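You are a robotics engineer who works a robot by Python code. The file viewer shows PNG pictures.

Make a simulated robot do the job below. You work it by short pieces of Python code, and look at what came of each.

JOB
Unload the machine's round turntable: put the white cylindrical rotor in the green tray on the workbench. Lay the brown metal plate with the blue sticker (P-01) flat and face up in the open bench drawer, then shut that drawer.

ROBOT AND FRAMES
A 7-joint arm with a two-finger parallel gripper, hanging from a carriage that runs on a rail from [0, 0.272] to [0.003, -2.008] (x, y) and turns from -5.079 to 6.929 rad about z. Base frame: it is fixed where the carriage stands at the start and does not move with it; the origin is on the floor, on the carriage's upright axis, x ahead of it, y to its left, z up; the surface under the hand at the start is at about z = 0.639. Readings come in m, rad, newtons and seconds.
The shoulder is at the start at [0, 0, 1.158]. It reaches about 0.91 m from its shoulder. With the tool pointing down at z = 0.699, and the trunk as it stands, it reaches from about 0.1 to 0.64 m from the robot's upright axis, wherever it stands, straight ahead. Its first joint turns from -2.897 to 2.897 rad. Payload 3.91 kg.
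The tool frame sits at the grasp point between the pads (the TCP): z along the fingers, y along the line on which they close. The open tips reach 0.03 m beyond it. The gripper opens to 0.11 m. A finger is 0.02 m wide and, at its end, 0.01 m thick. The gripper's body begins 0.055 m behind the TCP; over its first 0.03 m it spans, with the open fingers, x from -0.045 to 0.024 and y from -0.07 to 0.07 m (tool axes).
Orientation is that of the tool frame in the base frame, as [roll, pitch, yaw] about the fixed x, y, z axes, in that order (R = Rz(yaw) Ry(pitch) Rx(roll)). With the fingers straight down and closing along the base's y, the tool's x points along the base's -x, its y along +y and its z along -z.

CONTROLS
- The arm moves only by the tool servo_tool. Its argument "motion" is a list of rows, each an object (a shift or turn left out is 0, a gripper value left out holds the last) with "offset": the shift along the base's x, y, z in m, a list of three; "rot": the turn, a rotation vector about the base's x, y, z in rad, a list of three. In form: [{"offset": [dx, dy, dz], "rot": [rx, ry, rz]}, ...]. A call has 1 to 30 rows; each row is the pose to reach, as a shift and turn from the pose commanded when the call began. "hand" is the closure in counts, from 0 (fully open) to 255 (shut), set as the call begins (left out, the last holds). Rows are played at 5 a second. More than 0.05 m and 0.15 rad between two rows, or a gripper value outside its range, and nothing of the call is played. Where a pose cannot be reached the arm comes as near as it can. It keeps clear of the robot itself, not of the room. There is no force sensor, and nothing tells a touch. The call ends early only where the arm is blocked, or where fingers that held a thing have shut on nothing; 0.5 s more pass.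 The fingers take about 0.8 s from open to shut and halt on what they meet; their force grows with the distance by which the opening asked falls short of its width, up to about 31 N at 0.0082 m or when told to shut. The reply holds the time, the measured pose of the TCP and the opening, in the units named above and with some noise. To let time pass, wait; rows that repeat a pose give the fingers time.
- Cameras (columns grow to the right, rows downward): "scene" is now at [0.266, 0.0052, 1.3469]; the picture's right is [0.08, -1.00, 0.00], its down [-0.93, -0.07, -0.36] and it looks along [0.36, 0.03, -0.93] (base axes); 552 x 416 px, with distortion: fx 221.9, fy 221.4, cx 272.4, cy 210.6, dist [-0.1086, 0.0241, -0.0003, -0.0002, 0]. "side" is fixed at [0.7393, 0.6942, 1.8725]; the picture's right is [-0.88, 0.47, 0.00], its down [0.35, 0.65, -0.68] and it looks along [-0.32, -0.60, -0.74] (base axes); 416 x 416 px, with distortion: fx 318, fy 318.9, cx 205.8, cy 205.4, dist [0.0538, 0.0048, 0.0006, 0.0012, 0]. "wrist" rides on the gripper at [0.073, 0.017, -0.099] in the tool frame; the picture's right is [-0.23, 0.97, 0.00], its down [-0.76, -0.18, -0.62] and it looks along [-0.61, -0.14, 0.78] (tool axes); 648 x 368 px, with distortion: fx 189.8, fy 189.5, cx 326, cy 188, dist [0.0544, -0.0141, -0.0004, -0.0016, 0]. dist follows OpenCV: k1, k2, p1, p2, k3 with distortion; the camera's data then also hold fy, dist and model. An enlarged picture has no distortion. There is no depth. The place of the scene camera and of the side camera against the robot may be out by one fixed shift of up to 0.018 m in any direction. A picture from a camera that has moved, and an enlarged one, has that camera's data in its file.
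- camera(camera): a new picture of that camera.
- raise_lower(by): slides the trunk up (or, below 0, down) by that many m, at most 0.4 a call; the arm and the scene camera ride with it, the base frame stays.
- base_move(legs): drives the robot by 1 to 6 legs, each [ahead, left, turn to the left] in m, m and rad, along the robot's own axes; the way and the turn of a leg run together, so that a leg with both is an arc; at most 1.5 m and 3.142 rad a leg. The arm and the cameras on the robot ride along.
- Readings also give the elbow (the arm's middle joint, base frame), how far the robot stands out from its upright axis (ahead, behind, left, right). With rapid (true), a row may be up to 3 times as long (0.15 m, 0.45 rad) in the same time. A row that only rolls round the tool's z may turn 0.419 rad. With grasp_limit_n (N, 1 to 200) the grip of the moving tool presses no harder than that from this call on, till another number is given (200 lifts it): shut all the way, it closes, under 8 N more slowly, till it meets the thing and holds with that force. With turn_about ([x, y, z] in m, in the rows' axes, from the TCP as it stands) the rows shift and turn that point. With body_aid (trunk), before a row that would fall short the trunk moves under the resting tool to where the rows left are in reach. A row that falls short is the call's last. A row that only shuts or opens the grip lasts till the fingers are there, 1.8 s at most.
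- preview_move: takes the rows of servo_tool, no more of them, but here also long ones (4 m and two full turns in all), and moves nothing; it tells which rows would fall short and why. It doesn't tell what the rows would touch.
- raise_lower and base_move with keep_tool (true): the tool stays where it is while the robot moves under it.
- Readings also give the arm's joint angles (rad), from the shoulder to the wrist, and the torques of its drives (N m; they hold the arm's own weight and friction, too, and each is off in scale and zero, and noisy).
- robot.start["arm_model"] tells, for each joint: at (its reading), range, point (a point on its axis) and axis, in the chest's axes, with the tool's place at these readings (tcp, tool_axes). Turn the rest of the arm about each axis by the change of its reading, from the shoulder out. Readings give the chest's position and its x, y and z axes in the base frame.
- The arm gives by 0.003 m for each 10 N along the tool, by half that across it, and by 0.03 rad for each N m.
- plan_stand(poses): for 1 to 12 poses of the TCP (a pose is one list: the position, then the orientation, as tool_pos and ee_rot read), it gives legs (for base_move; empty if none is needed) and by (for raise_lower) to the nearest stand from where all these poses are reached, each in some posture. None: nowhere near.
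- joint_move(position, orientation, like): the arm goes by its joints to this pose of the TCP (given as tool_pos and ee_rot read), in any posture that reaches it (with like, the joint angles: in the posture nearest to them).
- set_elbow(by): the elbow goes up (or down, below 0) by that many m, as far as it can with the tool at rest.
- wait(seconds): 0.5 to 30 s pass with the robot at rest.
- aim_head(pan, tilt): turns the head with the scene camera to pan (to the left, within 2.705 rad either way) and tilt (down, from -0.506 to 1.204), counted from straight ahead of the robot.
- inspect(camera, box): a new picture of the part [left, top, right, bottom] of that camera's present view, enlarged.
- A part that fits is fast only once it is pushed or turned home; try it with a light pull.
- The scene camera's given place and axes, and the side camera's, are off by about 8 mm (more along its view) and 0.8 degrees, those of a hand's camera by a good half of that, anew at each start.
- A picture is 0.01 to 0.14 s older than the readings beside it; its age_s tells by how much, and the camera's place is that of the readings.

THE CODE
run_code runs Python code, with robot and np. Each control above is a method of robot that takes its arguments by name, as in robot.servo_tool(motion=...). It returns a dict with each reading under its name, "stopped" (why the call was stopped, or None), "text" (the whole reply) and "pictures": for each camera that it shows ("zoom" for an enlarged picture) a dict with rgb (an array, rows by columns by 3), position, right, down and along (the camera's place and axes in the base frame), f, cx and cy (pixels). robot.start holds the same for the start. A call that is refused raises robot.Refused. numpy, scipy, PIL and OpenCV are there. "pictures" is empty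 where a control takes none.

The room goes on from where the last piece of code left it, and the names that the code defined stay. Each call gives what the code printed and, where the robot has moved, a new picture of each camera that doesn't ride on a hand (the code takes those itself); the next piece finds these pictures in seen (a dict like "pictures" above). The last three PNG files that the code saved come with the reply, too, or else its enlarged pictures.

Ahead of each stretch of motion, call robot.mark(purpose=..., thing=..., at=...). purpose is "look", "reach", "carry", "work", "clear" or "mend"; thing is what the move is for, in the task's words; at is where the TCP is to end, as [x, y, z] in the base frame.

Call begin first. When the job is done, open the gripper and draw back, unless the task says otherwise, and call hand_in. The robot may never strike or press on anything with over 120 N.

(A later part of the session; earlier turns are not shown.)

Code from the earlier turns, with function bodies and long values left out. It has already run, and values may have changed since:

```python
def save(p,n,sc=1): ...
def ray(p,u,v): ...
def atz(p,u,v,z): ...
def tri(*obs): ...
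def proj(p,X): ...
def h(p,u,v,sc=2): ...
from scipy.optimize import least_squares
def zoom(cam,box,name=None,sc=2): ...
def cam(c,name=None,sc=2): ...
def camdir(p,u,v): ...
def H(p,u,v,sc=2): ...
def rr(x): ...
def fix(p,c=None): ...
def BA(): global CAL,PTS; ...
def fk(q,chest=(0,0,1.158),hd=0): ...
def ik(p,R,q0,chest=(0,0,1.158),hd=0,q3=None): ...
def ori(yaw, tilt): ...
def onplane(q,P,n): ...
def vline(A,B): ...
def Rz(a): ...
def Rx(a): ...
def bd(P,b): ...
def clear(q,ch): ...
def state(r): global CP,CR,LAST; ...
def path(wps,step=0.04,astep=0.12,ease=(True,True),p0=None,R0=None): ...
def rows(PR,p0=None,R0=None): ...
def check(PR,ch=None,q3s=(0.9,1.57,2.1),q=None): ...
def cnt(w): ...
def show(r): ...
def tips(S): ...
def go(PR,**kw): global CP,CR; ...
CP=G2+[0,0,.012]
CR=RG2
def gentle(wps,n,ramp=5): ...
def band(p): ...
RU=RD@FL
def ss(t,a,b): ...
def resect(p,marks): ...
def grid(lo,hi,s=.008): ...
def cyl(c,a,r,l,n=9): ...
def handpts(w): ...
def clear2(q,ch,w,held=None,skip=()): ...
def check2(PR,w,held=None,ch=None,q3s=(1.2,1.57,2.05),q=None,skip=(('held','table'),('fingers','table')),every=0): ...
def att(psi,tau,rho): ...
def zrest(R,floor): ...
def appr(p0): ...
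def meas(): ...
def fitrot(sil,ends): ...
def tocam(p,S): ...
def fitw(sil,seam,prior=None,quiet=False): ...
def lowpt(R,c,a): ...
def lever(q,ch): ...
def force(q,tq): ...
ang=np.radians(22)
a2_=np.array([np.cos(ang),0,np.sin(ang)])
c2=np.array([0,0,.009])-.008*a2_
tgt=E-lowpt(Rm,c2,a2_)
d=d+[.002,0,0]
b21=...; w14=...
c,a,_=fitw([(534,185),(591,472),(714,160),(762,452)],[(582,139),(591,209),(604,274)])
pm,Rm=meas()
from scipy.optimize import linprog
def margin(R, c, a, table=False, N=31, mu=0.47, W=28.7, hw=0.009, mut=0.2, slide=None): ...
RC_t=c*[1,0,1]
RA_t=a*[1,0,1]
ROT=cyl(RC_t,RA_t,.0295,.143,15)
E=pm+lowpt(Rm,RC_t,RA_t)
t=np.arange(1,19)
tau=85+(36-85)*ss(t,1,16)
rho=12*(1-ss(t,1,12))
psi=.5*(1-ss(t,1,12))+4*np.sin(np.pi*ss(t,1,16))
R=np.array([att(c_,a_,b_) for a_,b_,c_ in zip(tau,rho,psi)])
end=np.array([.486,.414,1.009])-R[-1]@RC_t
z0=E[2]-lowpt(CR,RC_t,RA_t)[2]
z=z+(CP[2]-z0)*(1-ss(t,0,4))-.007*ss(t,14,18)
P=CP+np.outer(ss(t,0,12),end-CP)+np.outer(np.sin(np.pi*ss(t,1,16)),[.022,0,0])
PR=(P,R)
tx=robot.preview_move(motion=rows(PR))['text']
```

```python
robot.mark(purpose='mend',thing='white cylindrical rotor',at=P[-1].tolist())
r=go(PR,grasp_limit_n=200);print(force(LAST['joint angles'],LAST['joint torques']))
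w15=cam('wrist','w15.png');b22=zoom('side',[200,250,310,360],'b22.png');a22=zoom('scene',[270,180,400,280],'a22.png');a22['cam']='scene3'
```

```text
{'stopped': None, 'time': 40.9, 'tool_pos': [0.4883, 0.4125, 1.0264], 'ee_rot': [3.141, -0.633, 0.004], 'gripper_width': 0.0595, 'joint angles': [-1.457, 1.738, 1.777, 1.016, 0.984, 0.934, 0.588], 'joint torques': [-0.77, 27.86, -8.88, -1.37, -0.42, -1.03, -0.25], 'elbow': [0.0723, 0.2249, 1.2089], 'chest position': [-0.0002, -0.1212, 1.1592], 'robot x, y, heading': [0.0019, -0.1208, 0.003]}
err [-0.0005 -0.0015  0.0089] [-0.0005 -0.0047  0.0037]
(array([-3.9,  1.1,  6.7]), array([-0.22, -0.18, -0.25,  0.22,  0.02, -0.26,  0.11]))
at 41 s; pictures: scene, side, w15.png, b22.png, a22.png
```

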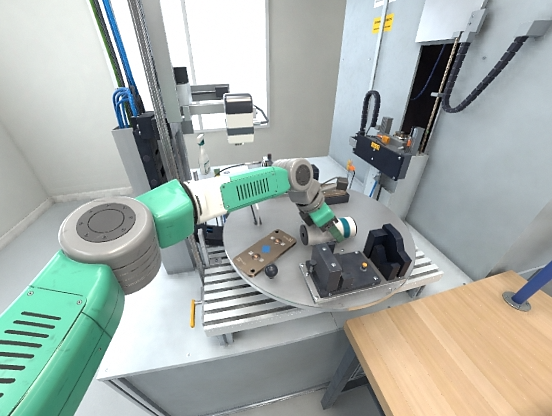

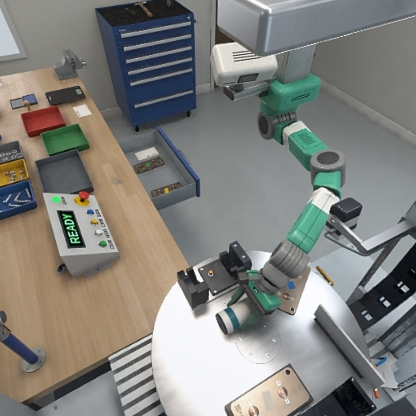

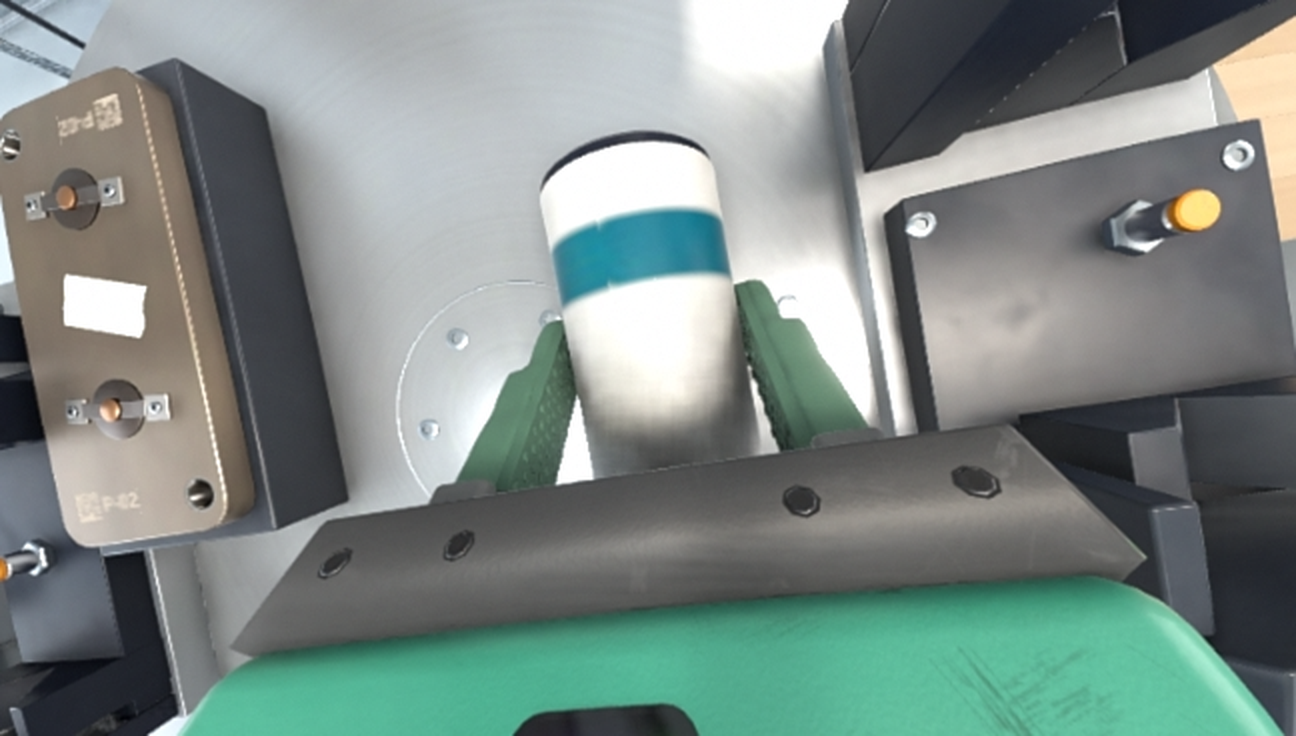

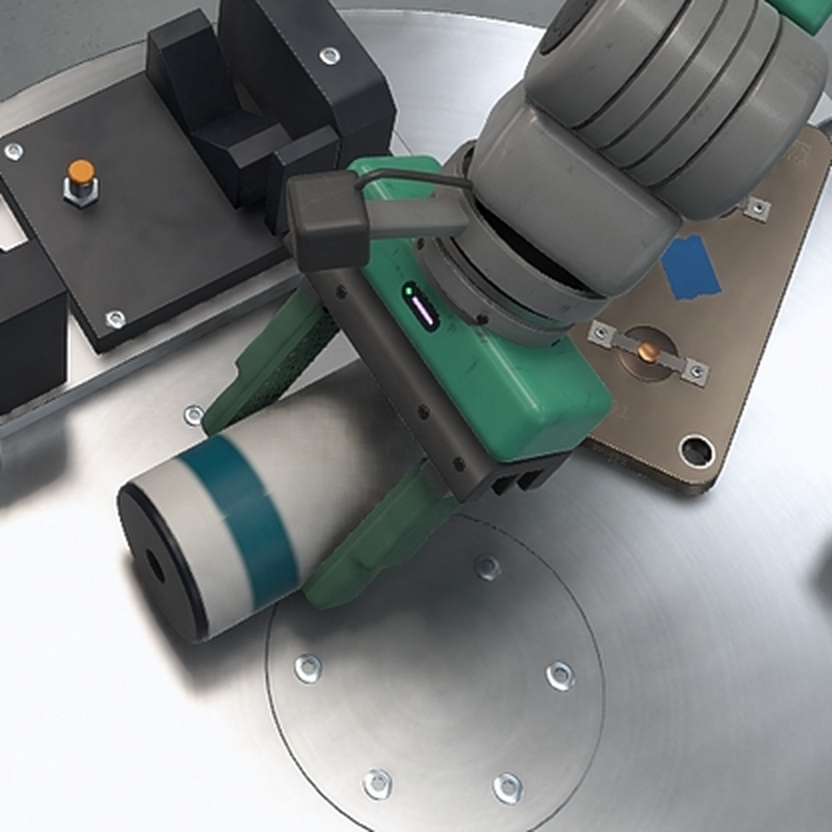

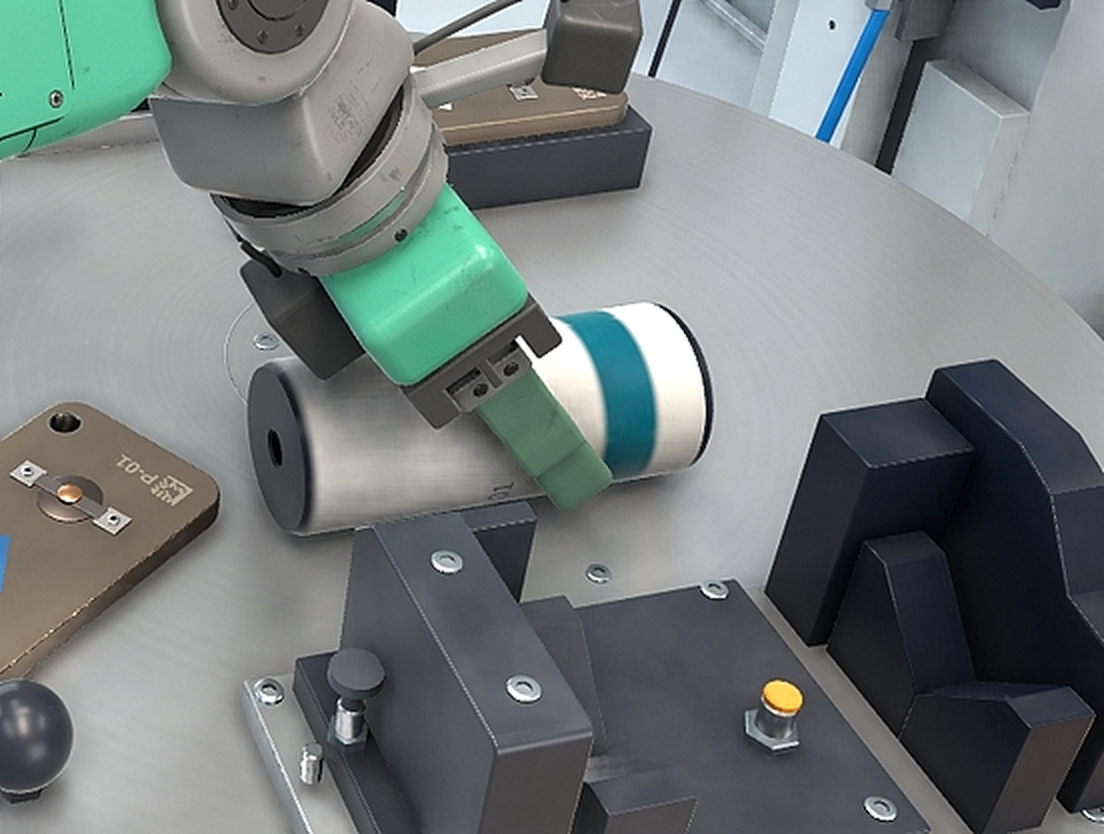

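```python
A22=resect(a22,{'tb1':(598,573),'tb4':(265,342),'fb1':(714,590),'fb2':(880,810),'ft':(523,688),'bolt':(268,690),'s2':(114,519),'holeA':(65,421),'cuA':(70,493)})
e1=atz(*H(A22,276,447),1.009);e2=atz(*H(b22,155,566),1.009);print(e1,e2)
c,a,_=fitw([(541,196),(595,470),(714,175),(759,452)],[(590,153),(598,222),(610,285)]);pm,Rm=meas();print(pm+Rm@c,Rm@a)
RC=(e1+e2)/2;RC[1]=(RC[1]+pm[1])/2;print(RC)
T4=20;G4=np.array([RC[0]+.037,RC[1],1.0135]);R4=att(0,T4,0)
PRa=path([((CP+G4)/2+[0,0,.002],att(0,28,0)),(G4,R4)],step=.008,astep=.07);print(PRa[0].round(3));qa=check2(PRa,.078)
def erect(G4,R4,RC,n=26):
    t=np.arange(1,n+1);s0=(G4[0]+(G4[2]-RC[2])*np.tan(np.radians(T4)))-RC[0];dz=(G4[2]-RC[2])/np.cos(np.radians(T4))
    io=90*ss(t,0,n);rel=T4+(5-T4)*ss(io,20,62);tau=io+rel;psi=7*np.sin(np.pi*np.clip(io/70,0,1))
    R=np.array([att(c_,a_,0) for a_,c_ in zip(tau,psi)]);io=np.radians(io)
    hp=.979+(.0725+s0+.002*ss(io,.4,1.1))*np.sin(io)+.0297*np.cos(io)
    P=np.c_[G4[0]+.045*ss(io,0,1.0),G4[1]+.012*ss(io,.6,1.4),hp-dz*R[:,2,2]];return P,R
PRb=erect(G4,R4,RC);print(PRb[0][::2].round(3));check2(PRb,.06,None,q=qa);check2(PRb,.06,None,q=qa,q3s=(1.75,),every=3)
print(robot.preview_move(motion=rows((np.r_[PRa[0],PRb[0][1::2]],np.r_[PRa[1],PRb[1][1::2]])))['text'])
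```

```text
resect [-0.0004 -0.0014 -0.0002  0.0002 -0.0006 -0.0043] 2.3
[0.40886369 0.412507   1.009     ] [0.55511114 0.41311247 1.009     ]
fit [-0.0155  0.      0.014 ] [35.4  0.2] res 0.0007 offset 0.019 depth z 0.0251
[0.48409078 0.41244706 1.00589333] [ 0.99987624 -0.0001535   0.01573179]
[0.48198742 0.41265487 1.009     ]
[[0.492 0.414 1.017]
 [0.497 0.414 1.017]
 [0.504 0.413 1.017]
 [0.511 0.413 1.016]
 [0.516 0.413 1.015]
 [0.519 0.413 1.014]]
q3 1.2 err 0.0 [-1.08  1.56  1.2   0.45  1.7   1.44  0.66] [((0.02, 2), ('body', 'fixL')), ((0.021, 2), ('fingers', 'fixbase')), ((0.023, 5), ('body', 'fixR')), ((0.025, 5), ('fingers', 'fixR')), ((0.035, 0), ('fingers', 'fixL'))]
q3 1.57 err 0.0 [-1.09  1.64  1.57  0.45  1.33  1.35  0.66] [((0.02, 2), ('body', 'fixL')), ((0.021, 2), ('fingers', 'fixbase')), ((0.023, 5), ('body', 'fixR')), ((0.025, 5), ('fingers', 'fixR')), ((0.035, 0), ('fingers', 'fixL'))]
q3 2.05 err 0.0 [-1.07  1.74  2.05  0.45  0.84  1.26  0.71] [((0.02, 2), ('body', 'fixL')), ((0.021, 2), ('fingers', 'fixbase')), ((0.023, 5), ('body', 'fixR')), ((0.025, 5), ('fingers', 'fixR')), ((0.03, 0), ('fore', 'sensor'))]
[[0.519 0.413 1.014]
 [0.519 0.413 1.019]
 [0.521 0.413 1.028]
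 [0.526 0.413 1.041]
 [0.536 0.413 1.055]
 [0.548 0.413 1.069]
 [0.559 0.414 1.082]
 [0.564 0.418 1.091]
 [0.564 0.422 1.096]
 [0.564 0.424 1.097]
 [0.564 0.425 1.095]
 [0.564 0.425 1.093]
 [0.564 0.425 1.092]]
q3 1.2 err 0.0 [-1.42  1.25  1.2   0.93  0.45  0.57  1.54] [((0.009, 25), ('fore', 'knob')), ((0.023, 0), ('body', 'fixR')), ((0.025, 25), ('fore', 'plate')), ((0.028, 3), ('body', 'fixL')), ((0.029, 25), ('wrist', 'plate'))]
q3 1.57 err 0.0 [-1.45  1.43  1.57  0.93 -0.2   0.54  1.89] [((0.023, 0), ('body', 'fixR')), ((0.025, 25), ('fore', 'knob')), ((0.028, 3), ('body', 'fixL')), ((0.029, 25), ('wrist', 'plate')), ((0.03, 0), ('fingers', 'fixbase'))]
q3 2.05 err 0.0 [-1.39  1.65  2.05  0.93 -0.97  0.68  2.24] [((0.023, 0), ('body', 'fixR')), ((0.028, 3), ('body', 'fixL')), ((0.029, 25), ('wrist', 'plate')), ((0.03, 0), ('fingers', 'fixbase')), ((0.03, 11), ('fingers', 'fixR'))]
   0 [0.519 0.413 1.014] [-1.1   1.68  1.75  0.47  1.14  1.31  0.67] [(0.023, 'body', 'fixR'), (0.029, 'body', 'fixL')]
   3 [0.52  0.413 1.023] [-1.2   1.71  1.75  0.65  1.11  1.2   0.58] [(0.025, 'body', 'fixR'), (0.028, 'body', 'fixL')]
   6 [0.526 0.413 1.041] [-1.33  1.73  1.75  0.86  1.06  0.98  0.49] [(0.03, 'body', 'fixL'), (0.032, 'body', 'fixR')]
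   9 [0.542 0.413 1.062] [-1.41  1.74  1.75  1.    1.    0.74  0.47] [(0.031, 'fingers', 'fixR'), (0.039, 'body', 'fixR')]
   12 [0.559 0.414 1.082] [-1.41  1.74  1.75  1.    0.88  0.62  0.56] [(0.031, 'fingers', 'fixR'), (0.038, 'body', 'fixR')]
   15 [0.564 0.42  1.094] [-1.43  1.7   1.75  0.98  0.54  0.53  0.93] [(0.039, 'fingers', 'fixR'), (0.042, 'body', 'fixR')]
   18 [0.564 0.424 1.097] [-1.45  1.62  1.75  0.96  0.01  0.5   1.5 ] [(0.04, 'body', 'fixL'), (0.043, 'body', 'fixR')]
   21 [0.564 0.425 1.094] [-1.45  1.55  1.75  0.95 -0.36  0.53  1.88] [(0.037, 'body', 'fixL'), (0.041, 'body', 'fixR')]
   24 [0.564 0.425 1.092] [-1.44  1.52  1.75  0.93 -0.51  0.57  2.04] [(0.03, 'wrist', 'plate'), (0.033, 'fore', 'knob')]
q3 1.75 err 0.0 [-1.44  1.51  1.75  0.93 -0.52  0.57  2.05] [((0.023, 0), ('body', 'fixR')), ((0.028, 3), ('body', 'fixL')), ((0.029, 25), ('wrist', 'plate')), ((0.03, 0), ('fingers', 'fixbase')), ((0.03, 11), ('fingers', 'fixR'))]
every row is in reach
at 41 s; pictures: scene, side
```

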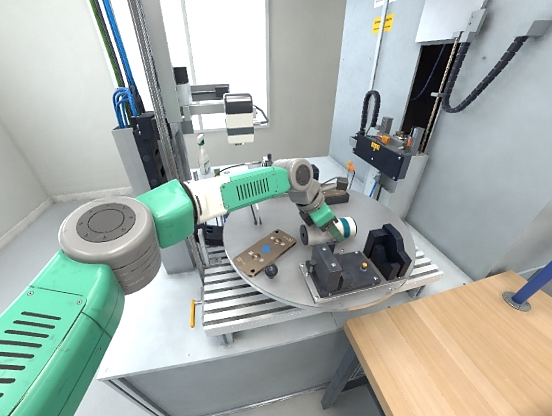

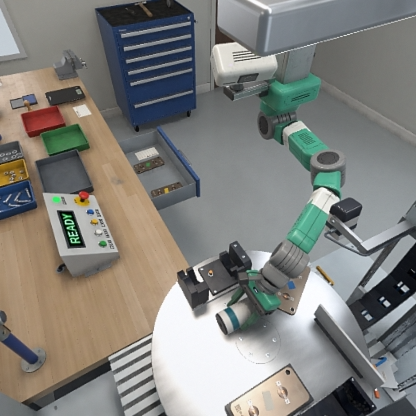

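```python
G4c=G4+[0,0,-.001]
PRa=path([(CP+[.004,-.001,.006],att(0,32,0)),((CP+G4)/2+[0,0,.006],att(0,26,0)),(G4c,R4)],step=.008,astep=.07)
tx=robot.preview_move(motion=rows(PRa))['text'];print(tx)
if tx.startswith('every'):
    robot.mark(purpose='mend',thing='white cylindrical rotor',at=G4.tolist())
    r=go(PRa,hand=cnt(.076))
    if not r['stopped'] and np.linalg.norm(np.array(r['tool_pos'])-G4)<.0035:
        r=go(([CP],[CR]),hand=255)
    print(force(LAST['joint angles'],LAST['joint torques']))
    w16=cam('wrist','w16.png');b23=zoom('side',[200,250,310,360],'b23.png');a23=zoom('scene',[270,180,400,280],'a23.png');a23['cam']='scene3'
```

```text
every row is in reach
{'stopped': None, 'time': 42.8, 'tool_pos': [0.5189, 0.413, 1.0147], 'ee_rot': [-3.139, -0.35, -0.007], 'gripper_width': 0.0755, 'joint angles': [-1.094, 1.71, 1.878, 0.475, 1.019, 1.279, 0.682], 'joint torques': [1.83, 27.0, -3.42, 0.0, -0.51, -0.27, -0.41], 'elbow': [0.1957, 0.1783, 1.1971], 'chest position': [0.0005, -0.1205, 1.1587], 'robot x, y, heading': [0.0019, -0.1208, 0.003]}
err [-0.0001  0.0003  0.0022] [ 0.0024 -0.0009 -0.0061]
{'stopped': None, 'time': 43.8, 'tool_pos': [0.5189, 0.413, 1.0152], 'ee_rot': [-3.137, -0.35, -0.003], 'gripper_width': 0.06, 'joint angles': [-1.094, 1.712, 1.878, 0.475, 1.019, 1.279, 0.679], 'joint torques': [2.63, 26.08, -3.64, -0.38, -0.58, -0.16, -0.28], 'elbow': [0.1957, 0.1783, 1.1971], 'chest position': [0.0006, -0.1205, 1.1587], 'robot x, y, heading': [0.0019, -0.1208, 0.003]}
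err [-0.0001  0.0003  0.0027] [ 0.0043 -0.0009 -0.0014]
(array([ 0.7, -0.2, -0.4]), array([ 0.13, -0.06, -0.03, -0.31, -0.04,  0.16,  0.08]))
at 44 s; pictures: scene, side, w16.png, b23.png, a23.png
```

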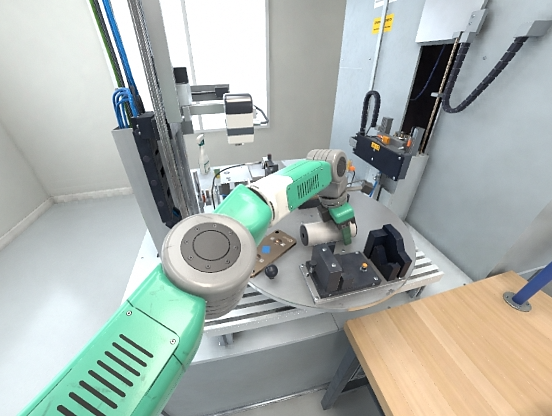

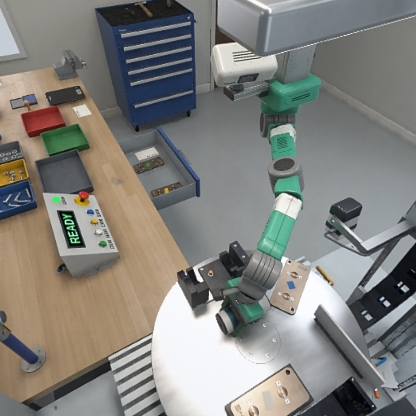

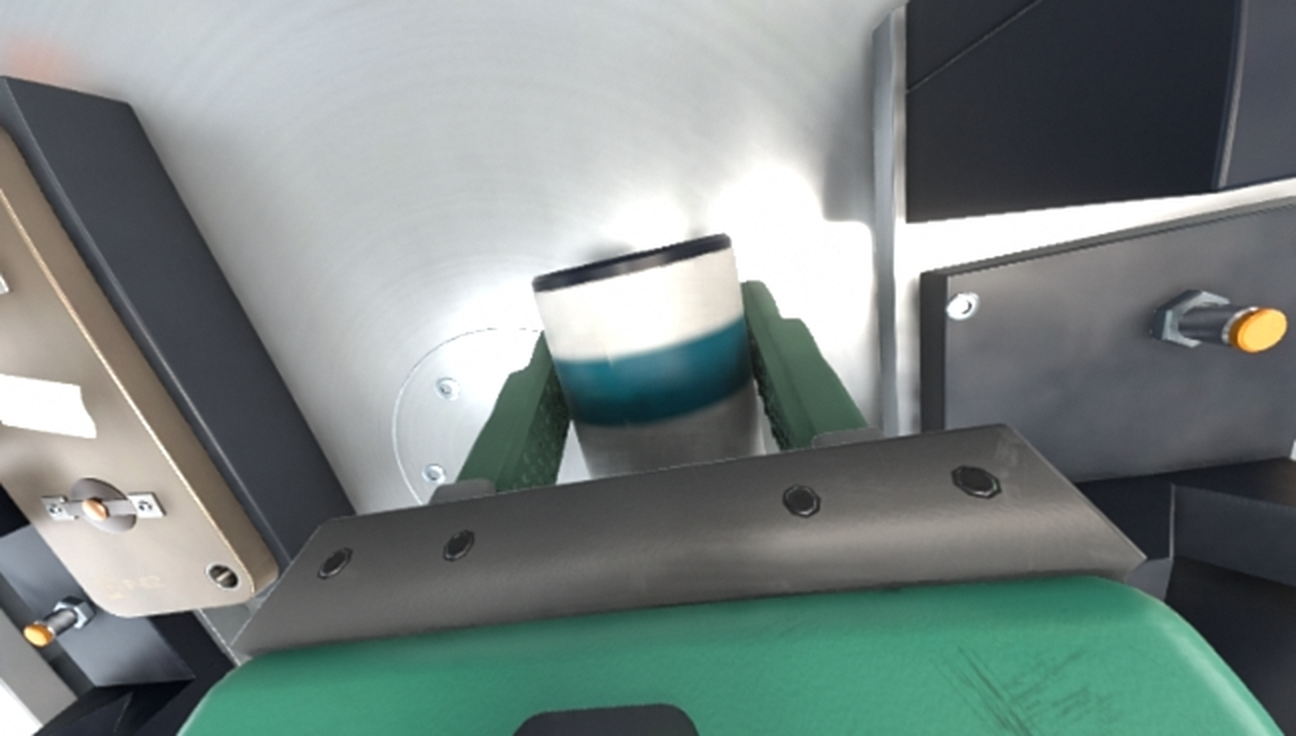

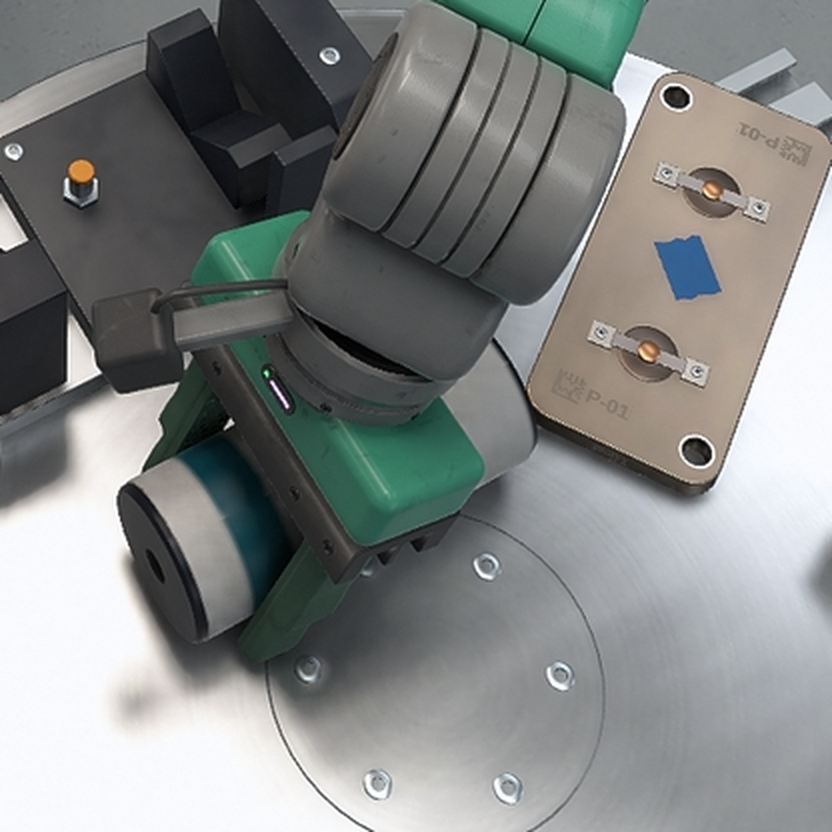

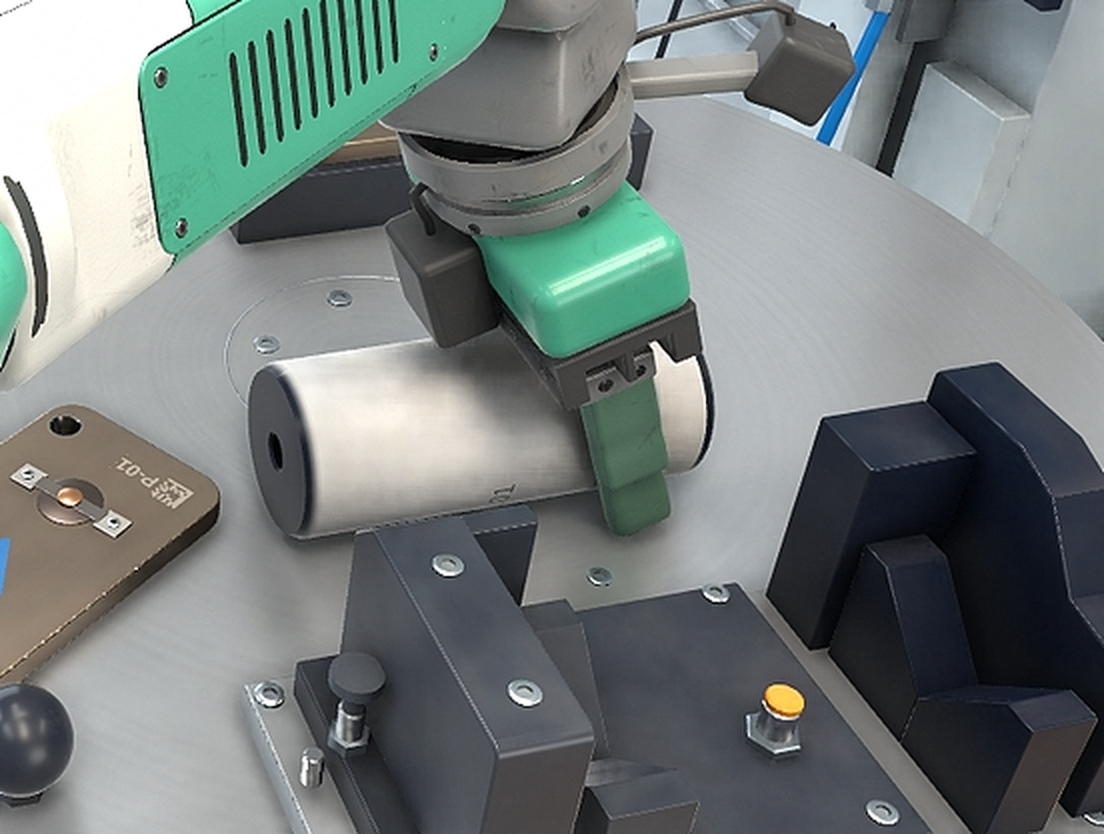

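```python
pm,Rm=meas();n=28;t=np.arange(1,n+1)
dz=(pm[2]-RC[2])/np.cos(np.radians(T4));Kt=np.array([.009,0,dz+.009*np.tan(np.radians(T4))]);sK=(pm+Rm@Kt)[0]-RC[0];print(Kt,sK)
io=90*ss(t,0,26);rel=T4*(1-ss(io,3,58));tau=io+rel;psi=6*np.sin(np.pi*np.clip(io/70,0,1))-3*ss(io,60,90)
R=np.array([att(c_,a_,0) for a_,c_ in zip(tau,psi)]);ir=np.radians(io)
hp=.979+(.0725+sK)*np.sin(ir)+.0295*np.cos(ir)+.0015*ss(io,20,60)-.0025*(1-ss(t,0,4))-.010*ss(t,22,28)
P=np.c_[CP[0]+.032*ss(io,5,60),CP[1]+.02*ss(io,35,85),hp-(R@Kt)[:,2]];PR=(P,R);print(P[::2].round(3))
check2(PR,.06,None)
tx=robot.preview_move(motion=rows(PR))['text'];print(tx)
ch=LAST['chest position'];qq=np.array(LAST['joint angles']);worst=9
for p_,R_ in zip(*PR):
    qq,_=ik(p_,R_,qq,ch,q3=1.9 if R_[2,2]<-.6 else 1.3);worst=min(worst,clear2(qq,ch,.06,None,(('fingers','table'),))[0][0])
print(worst)
if tx.startswith('every') and worst>.012:
    robot.mark(purpose='mend',thing='white cylindrical rotor',at=P[-1].tolist())
    r=go(PR);print(force(LAST['joint angles'],LAST['joint torques']))
    w17=cam('wrist','w17.png');b24=zoom('side',[190,265,300,375],'b24.png');a24=zoom('scene',[230,170,400,300],'a24.png');a24['cam']='scene3'
```

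```text
[0.009      0.         0.00987363] 0.04875263144726749
[[0.519 0.413 1.013]
 [0.519 0.413 1.02 ]
 [0.519 0.413 1.03 ]
 [0.522 0.413 1.043]
 [0.528 0.413 1.058]
 [0.537 0.413 1.073]
 [0.545 0.415 1.087]
 [0.551 0.42  1.095]
 [0.551 0.426 1.099]
 [0.551 0.431 1.099]
 [0.551 0.432 1.097]
 [0.551 0.433 1.094]
 [0.551 0.433 1.088]
 [0.551 0.433 1.083]]
q3 1.2 err 0.0 [-1.42  1.28  1.2   0.88  0.56  0.68  1.44] [((0.021, 26), ('wrist', 'divider')), ((0.023, 0), ('body', 'fixR')), ((0.024, 26), ('fore', 'divider')), ((0.025, 26), ('fore', 'knob')), ((0.028, 3), ('body', 'fixL'))]
q3 1.57 err 0.0 [-1.45  1.44  1.57  0.88 -0.01  0.63  1.71] [((0.021, 26), ('wrist', 'divider')), ((0.023, 0), ('body', 'fixR')), ((0.024, 26), ('fore', 'divider')), ((0.026, 13), ('fore', 'sensor')), ((0.028, 3), ('body', 'fixL'))]
q3 2.05 err 0.0 [-1.4   1.66  2.05  0.88 -0.75  0.72  2.04] [((0.02, 14), ('fore', 'sensor')), ((0.021, 26), ('wrist', 'divider')), ((0.023, 0), ('body', 'fixR')), ((0.024, 26), ('fore', 'divider')), ((0.028, 3), ('body', 'fixL'))]
every row is in reach
0.021
{'stopped': None, 'time': 49.5, 'tool_pos': [0.5453, 0.4361, 1.0965], 'ee_rot': [0.244, -1.564, 2.85], 'gripper_width': 0.06, 'joint angles': [-1.417, 1.255, 1.101, 0.892, 0.698, 0.7, 1.361], 'joint torques': [7.68, 15.22, 0.98, 3.47, 1.09, -0.1, -0.28], 'elbow': [0.0824, 0.2156, 1.065], 'chest position': [-0.0005, -0.1198, 1.1605], 'robot x, y, heading': [0.0019, -0.1208, 0.003]}
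err [-0.0057  0.0034  0.0137] [-0.002  -0.0065  0.0048]
(array([ 12.5,   2.7, -14.6]), array([ 0.15, -0.32, -0.55, -0.11,  0.  ,  0.13,  0.08]))
at 50 s; pictures: scene, side, w17.png, b24.png, a24.png
```

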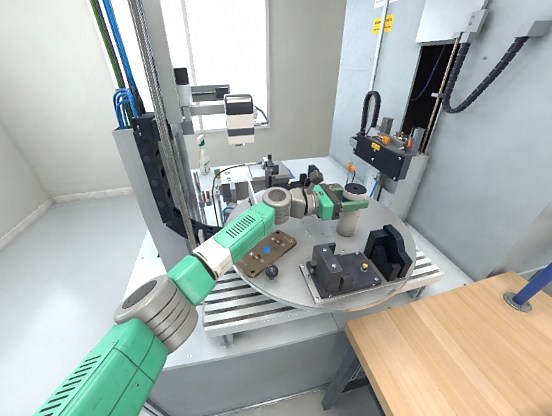

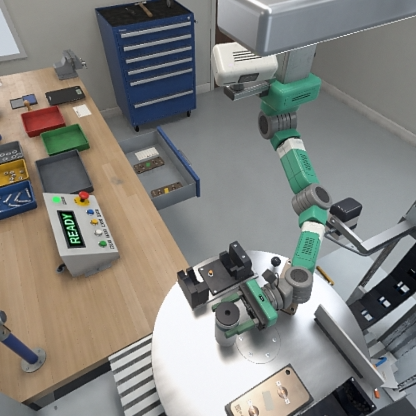

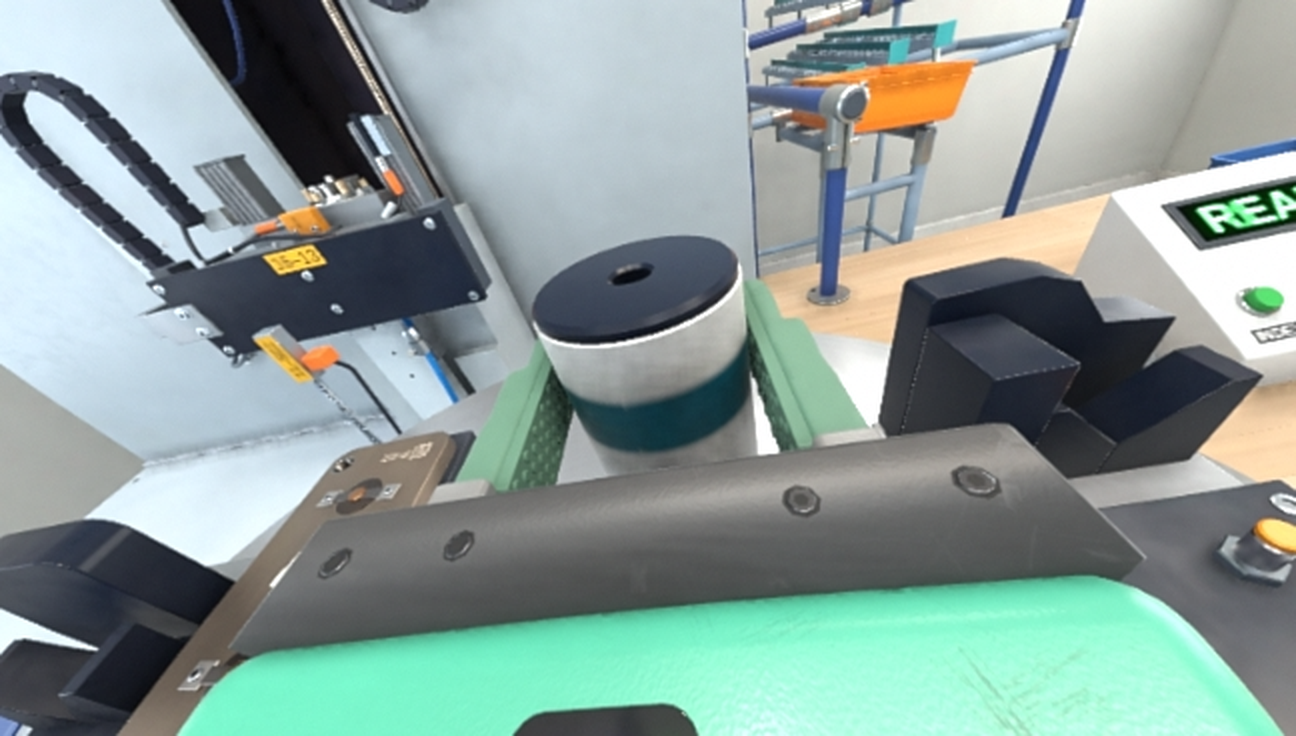

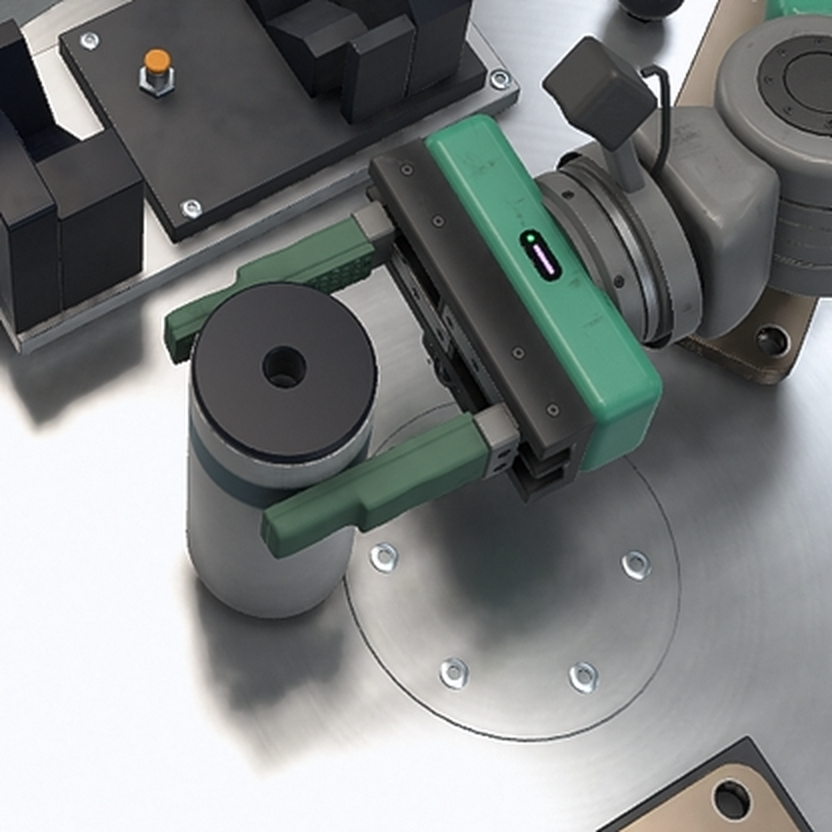

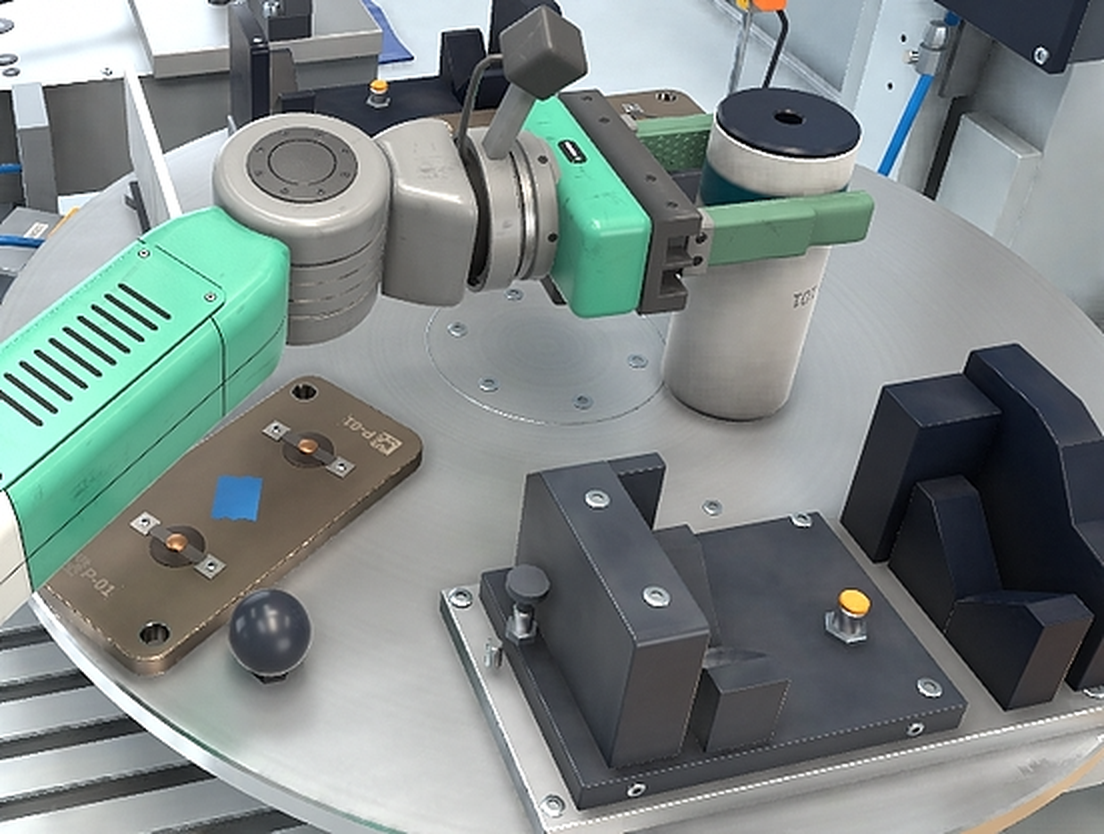

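```python
A24=resect(a24,{'tb1':(712,508),'tb4':(457,330),'tb2':(514,295),'fb1':(802,520),'fb2':(930,688),'ft':(656,596),'bolt':(460,597),'s2':(342,467),'holeA':(304,391),'cuA':(308,447),'holeB':(153,634)})
top=tri(H(A24,788,117),H(b24,284,367),H(w17,631,273));print(top)
sil=[H(A24,709,145),H(A24,665,368),H(A24,856,160),H(A24,794,385),H(b24,189,390),H(b24,187,530),H(b24,377,400),H(b24,352,548),H(w17,534,325),H(w17,606,467),H(w17,742,270),H(w17,757,450)]
def f(x):
    a=np.array([x[0],x[1],1]);a/=np.linalg.norm(a);r=[]
    for s_ in sil:
        o,d=ray(*s_);n=np.cross(d,a);n/=np.linalg.norm(n);r.append(abs((top[0]+[x[2],x[3],0]-o)@n)-.0298)
    return r
s=least_squares(f,[0,0,0,0]);print(np.degrees(s.x[:2]),s.x[2:],np.round(s.fun,4))
```

```text
resect [-0.0004 -0.0018 -0.0007  0.0017 -0.0004 -0.0036] 2.7
(array([0.5528, 0.4355, 1.1262]), [0.0004, 0.0003, 0.0005])
[0.33375666 0.05161933] [-0.00004019 -0.00042155] [-0.     -0.0011  0.0002  0.0007 -0.0002 -0.0011  0.0008  0.001  -0.0002 -0.0014 -0.0002 -0.0006]
at 50 s; pictures: none, as the robot has not moved
```

```python
RC=np.array([.5523,.4353,1.0525]);R5=att(0,82,0);G5=RC+[0,0,.008]-.008*R5[:,2]
PR=path([(CP+[-.004,.002,.001],att(-2.5,88.5,0)),((CP+G5)/2+[-.003,.001,.003],att(-1,84,0)),(G5-[0,0,.0022],R5)],step=.007,astep=.04)
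print(PR[0].round(3));check2(PR,.076,None,q3s=(1.0,1.2,1.6))
tx=robot.preview_move(motion=rows(PR))['text'];print(tx)
if tx.startswith('every'):
    robot.mark(purpose='mend',thing='white cylindrical rotor',at=G5.tolist())
    r=go(PR,hand=cnt(.076))
    if not r['stopped'] and np.linalg.norm(np.array(r['tool_pos'])-G5)<.003:
        r=go(([CP],[CR]),hand=255)
    print(force(LAST['joint angles'],LAST['joint torques']))
    w18=cam('wrist','w18.png');b25=zoom('side',[190,265,300,375],'b25.png');a25=zoom('scene',[230,170,400,300],'a25.png');a25['cam']='scene3'
```

```text
[[0.549 0.434 1.083]
 [0.546 0.435 1.083]
 [0.545 0.435 1.079]
 [0.545 0.435 1.074]
 [0.544 0.435 1.067]
 [0.544 0.435 1.062]
 [0.544 0.435 1.059]]
q3 1.0 err 0.0 [-1.41  1.18  1.    0.96  1.11  0.71  1.1 ] [((0.019, 6), ('fore', 'knob')), ((0.021, 0), ('wrist', 'divider')), ((0.023, 6), ('fore', 'plate')), ((0.024, 0), ('fore', 'divider')), ((0.034, 6), ('fore', 'table'))]
q3 1.2 err 0.0 [-1.46  1.27  1.2   0.96  0.86  0.63  1.18] [((0.021, 0), ('wrist', 'divider')), ((0.024, 0), ('fore', 'divider')), ((0.028, 0), ('fore', 'knob')), ((0.035, 6), ('fore', 'plate')), ((0.041, 0), ('wrist', 'plate'))]
q3 1.6 err 0.0 [-1.49  1.46  1.6   0.96  0.2   0.53  1.5 ] [((0.021, 0), ('wrist', 'divider')), ((0.024, 0), ('fore', 'divider')), ((0.041, 0), ('wrist', 'plate')), ((0.042, 5), ('body', 'fixL')), ((0.044, 0), ('fingers', 'fixR'))]
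every row is in reach
{'stopped': None, 'time': 51.2, 'tool_pos': [0.5444, 0.4373, 1.0587], 'ee_rot': [3.128, -1.434, 0.011], 'gripper_width': 0.0756, 'joint angles': [-1.463, 1.29, 1.241, 0.946, 0.785, 0.627, 1.218], 'joint torques': [1.93, 24.8, -6.44, 4.71, -0.87, -0.28, -0.44], 'elbow': [0.0756, 0.2184, 1.0759], 'chest position': [0.0001, -0.1203, 1.1609], 'robot x, y, heading': [0.0019, -0.1208, 0.003]}
err [ 0.      0.002  -0.0007] [-0.0019 -0.0028 -0.0025]
(array([1. , 1.3, 0.3]), array([ 0.06,  0.32,  0.28, -0.25, -0.06,  0.34, -0.08]))
at 51 s; pictures: scene, side, w18.png, b25.png, a25.png
```

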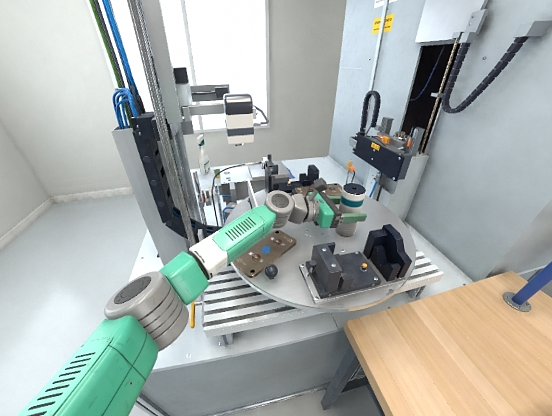

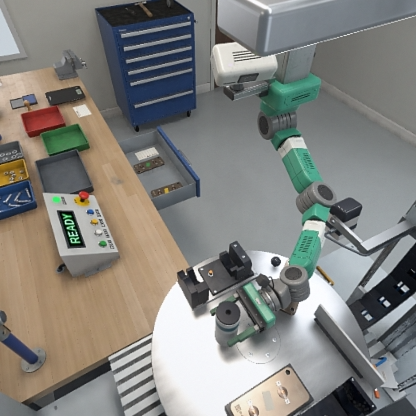

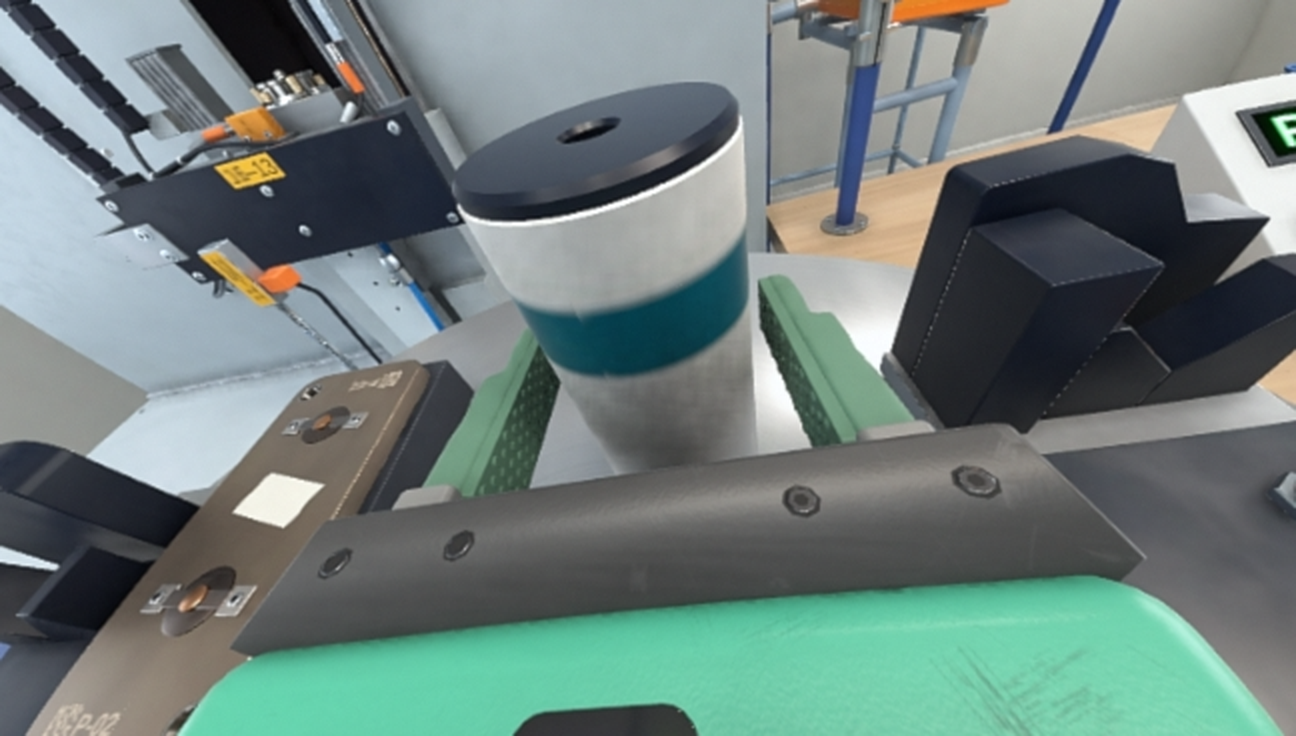

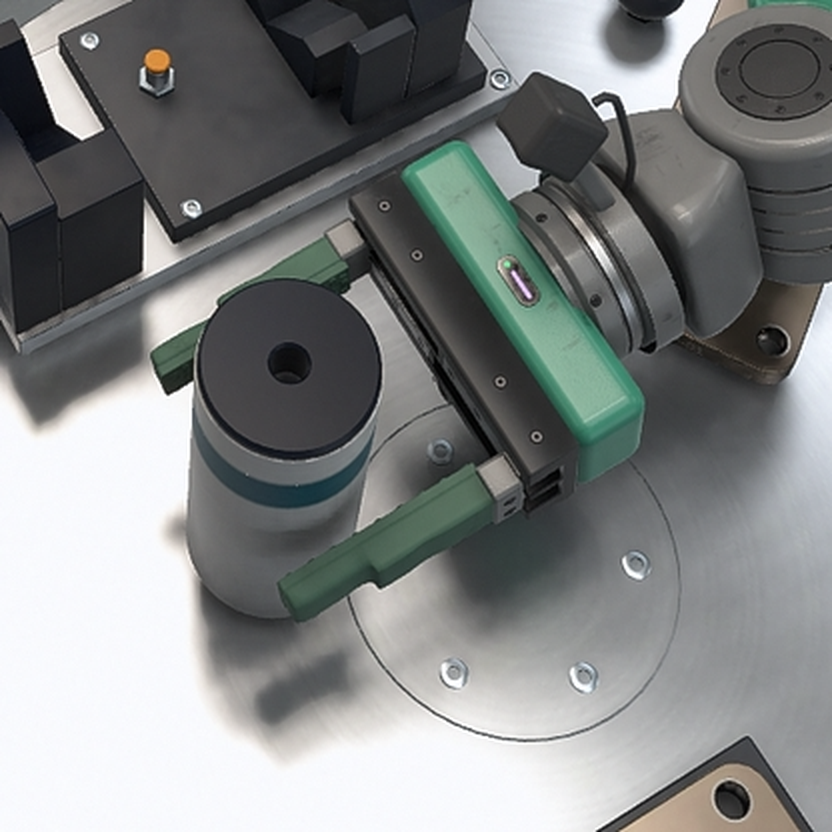

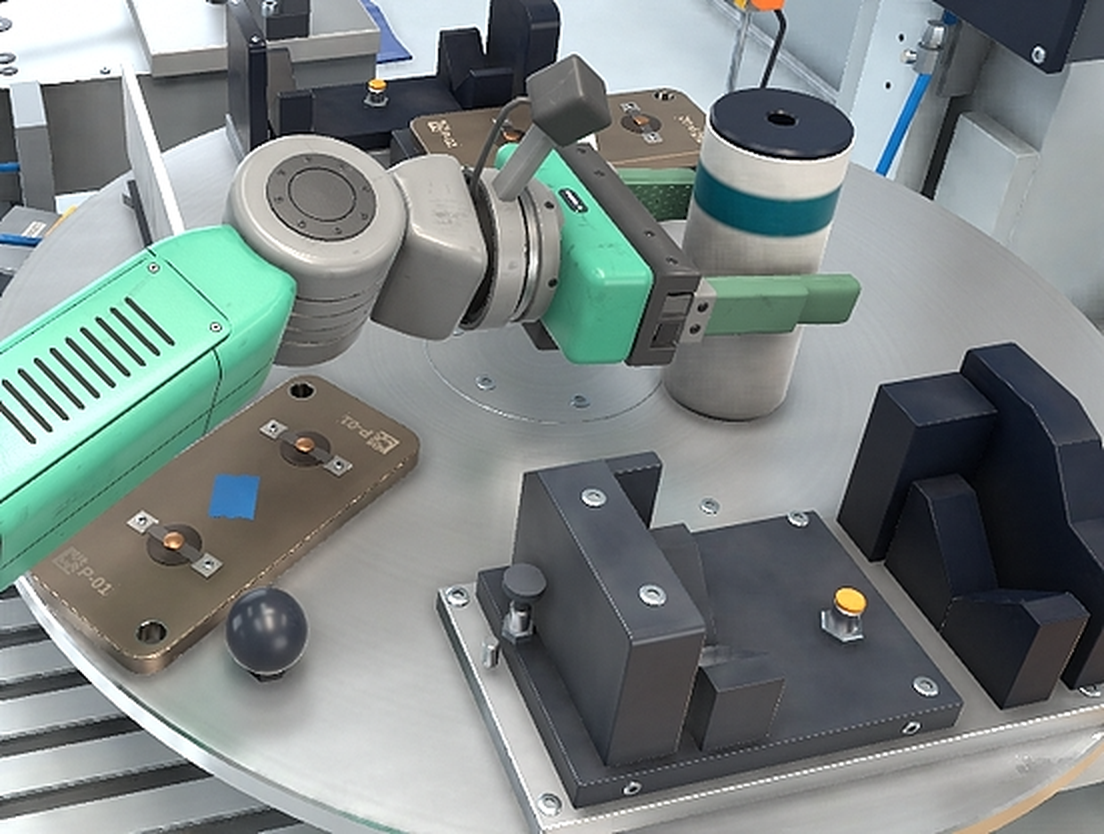

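```python
r=go(([CP+[0,-.002,.0015]],[CR]),hand=255)
if LAST['gripper_width']>.062: r=robot.wait(seconds=.5);LAST=r;show(r)
print(force(LAST['joint angles'],LAST['joint torques']))
w19=cam('wrist','w19.png');b26=zoom('side',[190,265,300,375],'b26.png')
RC=np.array([.5513,.4353,1.0525]);pm,Rm=meas();RC_t=(Rm.T@(RC-pm))*[1,0,1];RA_t=(Rm.T@[0,0,1])*[1,0,1];print(RC_t,RA_t);ROT=cyl(RC_t,RA_t,.029,.146,15)
n=22;t=np.arange(1,n+1);rho=92*ss(t,0,n);tau=82+4*ss(rho,10,70);psi=3*ss(rho,0,60)
R=np.array([att(c_,a_,b_) for a_,b_,c_ in zip(tau,rho,psi)])
zr=np.array([zrest(x,.979) for x in R]);z=np.maximum.accumulate(zr)+CP[2]-zrest(CR,.979)+.002*ss(t,0,3)+.036*ss(t,9,n)
P=np.c_[CP[0]-.004*ss(t,6,n),CP[1]+.012*ss(rho,0,30),z];PR=(P,R)
print(np.c_[rho,z,z-zr,[margin(x,RC_t,RA_t) for x in R]].round(3))
check2(PR,.06,ROT,q3s=(1.0,1.3,1.8))
tx=robot.preview_move(motion=rows(PR))['text'];print(tx)
```

```text
{'stopped': None, 'time': 52.1, 'tool_pos': [0.5452, 0.4358, 1.0599], 'ee_rot': [3.13, -1.434, 0.013], 'gripper_width': 0.0595, 'joint angles': [-1.464, 1.29, 1.246, 0.956, 0.789, 0.618, 1.211], 'joint torques': [3.41, 25.95, -7.35, 6.05, -1.35, 0.08, -0.46], 'elbow': [0.072, 0.2169, 1.0716], 'chest position': [0.0002, -0.12, 1.1609], 'robot x, y, heading': [0.0019, -0.1208, 0.003]}
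err [ 0.0008  0.0025 -0.001 ] [-0.0016 -0.0028  0.0015]
(array([ 1.5, -0.8,  2.6]), array([ 0.11,  0.29,  0.19, -0.37, -0.2 ,  0.47, -0.1 ]))
[-0.00649997  0.          0.00705144] [ 0.99065796  0.         -0.13636091]
[[ 0.468  1.062  0.002  1.01 ]
 [ 1.863  1.063  0.003  1.01 ]
 [ 4.157  1.065  0.003  1.01 ]
 [ 7.302  1.066  0.003  1.01 ]
 [11.236  1.067  0.003  1.03 ]
 [15.876  1.068  0.003  1.05 ]
 [21.131  1.068  0.003  1.08 ]
 [26.891  1.068  0.004  1.13 ]
 [33.04   1.068  0.006  1.2  ]
 [39.454  1.068  0.009  1.3  ]
 [46.     1.07   0.014  1.4  ]
 [52.546  1.072  0.021  1.44 ]
 [58.96   1.076  0.03   1.5  ]
 [65.109  1.08   0.04   1.58 ]
 [70.869  1.084  0.05   1.68 ]
 [76.124  1.088  0.061  1.78 ]
 [80.764  1.092  0.071  1.89 ]
 [84.698  1.096  0.08   1.94 ]
 [87.843  1.099  0.087  1.9  ]
 [90.137  1.102  0.093  1.88 ]
 [91.532  1.103  0.094  1.87 ]
 [92.     1.104  0.094  1.87 ]]
q3 1.0 err 0.0 [-1.44  1.22  1.    1.    1.09  0.64 -0.55] [((0.02, 0), ('fore', 'knob')), ((0.024, 0), ('fore', 'plate')), ((0.025, 7), ('wrist', 'divider')), ((0.027, 14), ('held', 'fixR')), ((0.028, 7), ('fore', 'divider'))]
q3 1.3 err 0.0 [-1.5   1.35  1.3   1.    0.66  0.52 -0.37] [((0.025, 7), ('wrist', 'divider')), ((0.027, 14), ('held', 'fixR')), ((0.028, 7), ('fore', 'divider')), ((0.028, 11), ('body', 'table')), ((0.033, 0), ('fore', 'knob'))]
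q3 1.8 err 0.0 [-1.51  1.62  1.8   1.   -0.34  0.48  0.19] [((0.025, 7), ('wrist', 'divider')), ((0.027, 14), ('held', 'fixR')), ((0.028, 7), ('fore', 'divider')), ((0.028, 11), ('body', 'table')), ((0.039, 2), ('body', 'fixL'))]
every row is in reach
at 52 s; pictures: scene, side, w19.png, b26.png
```

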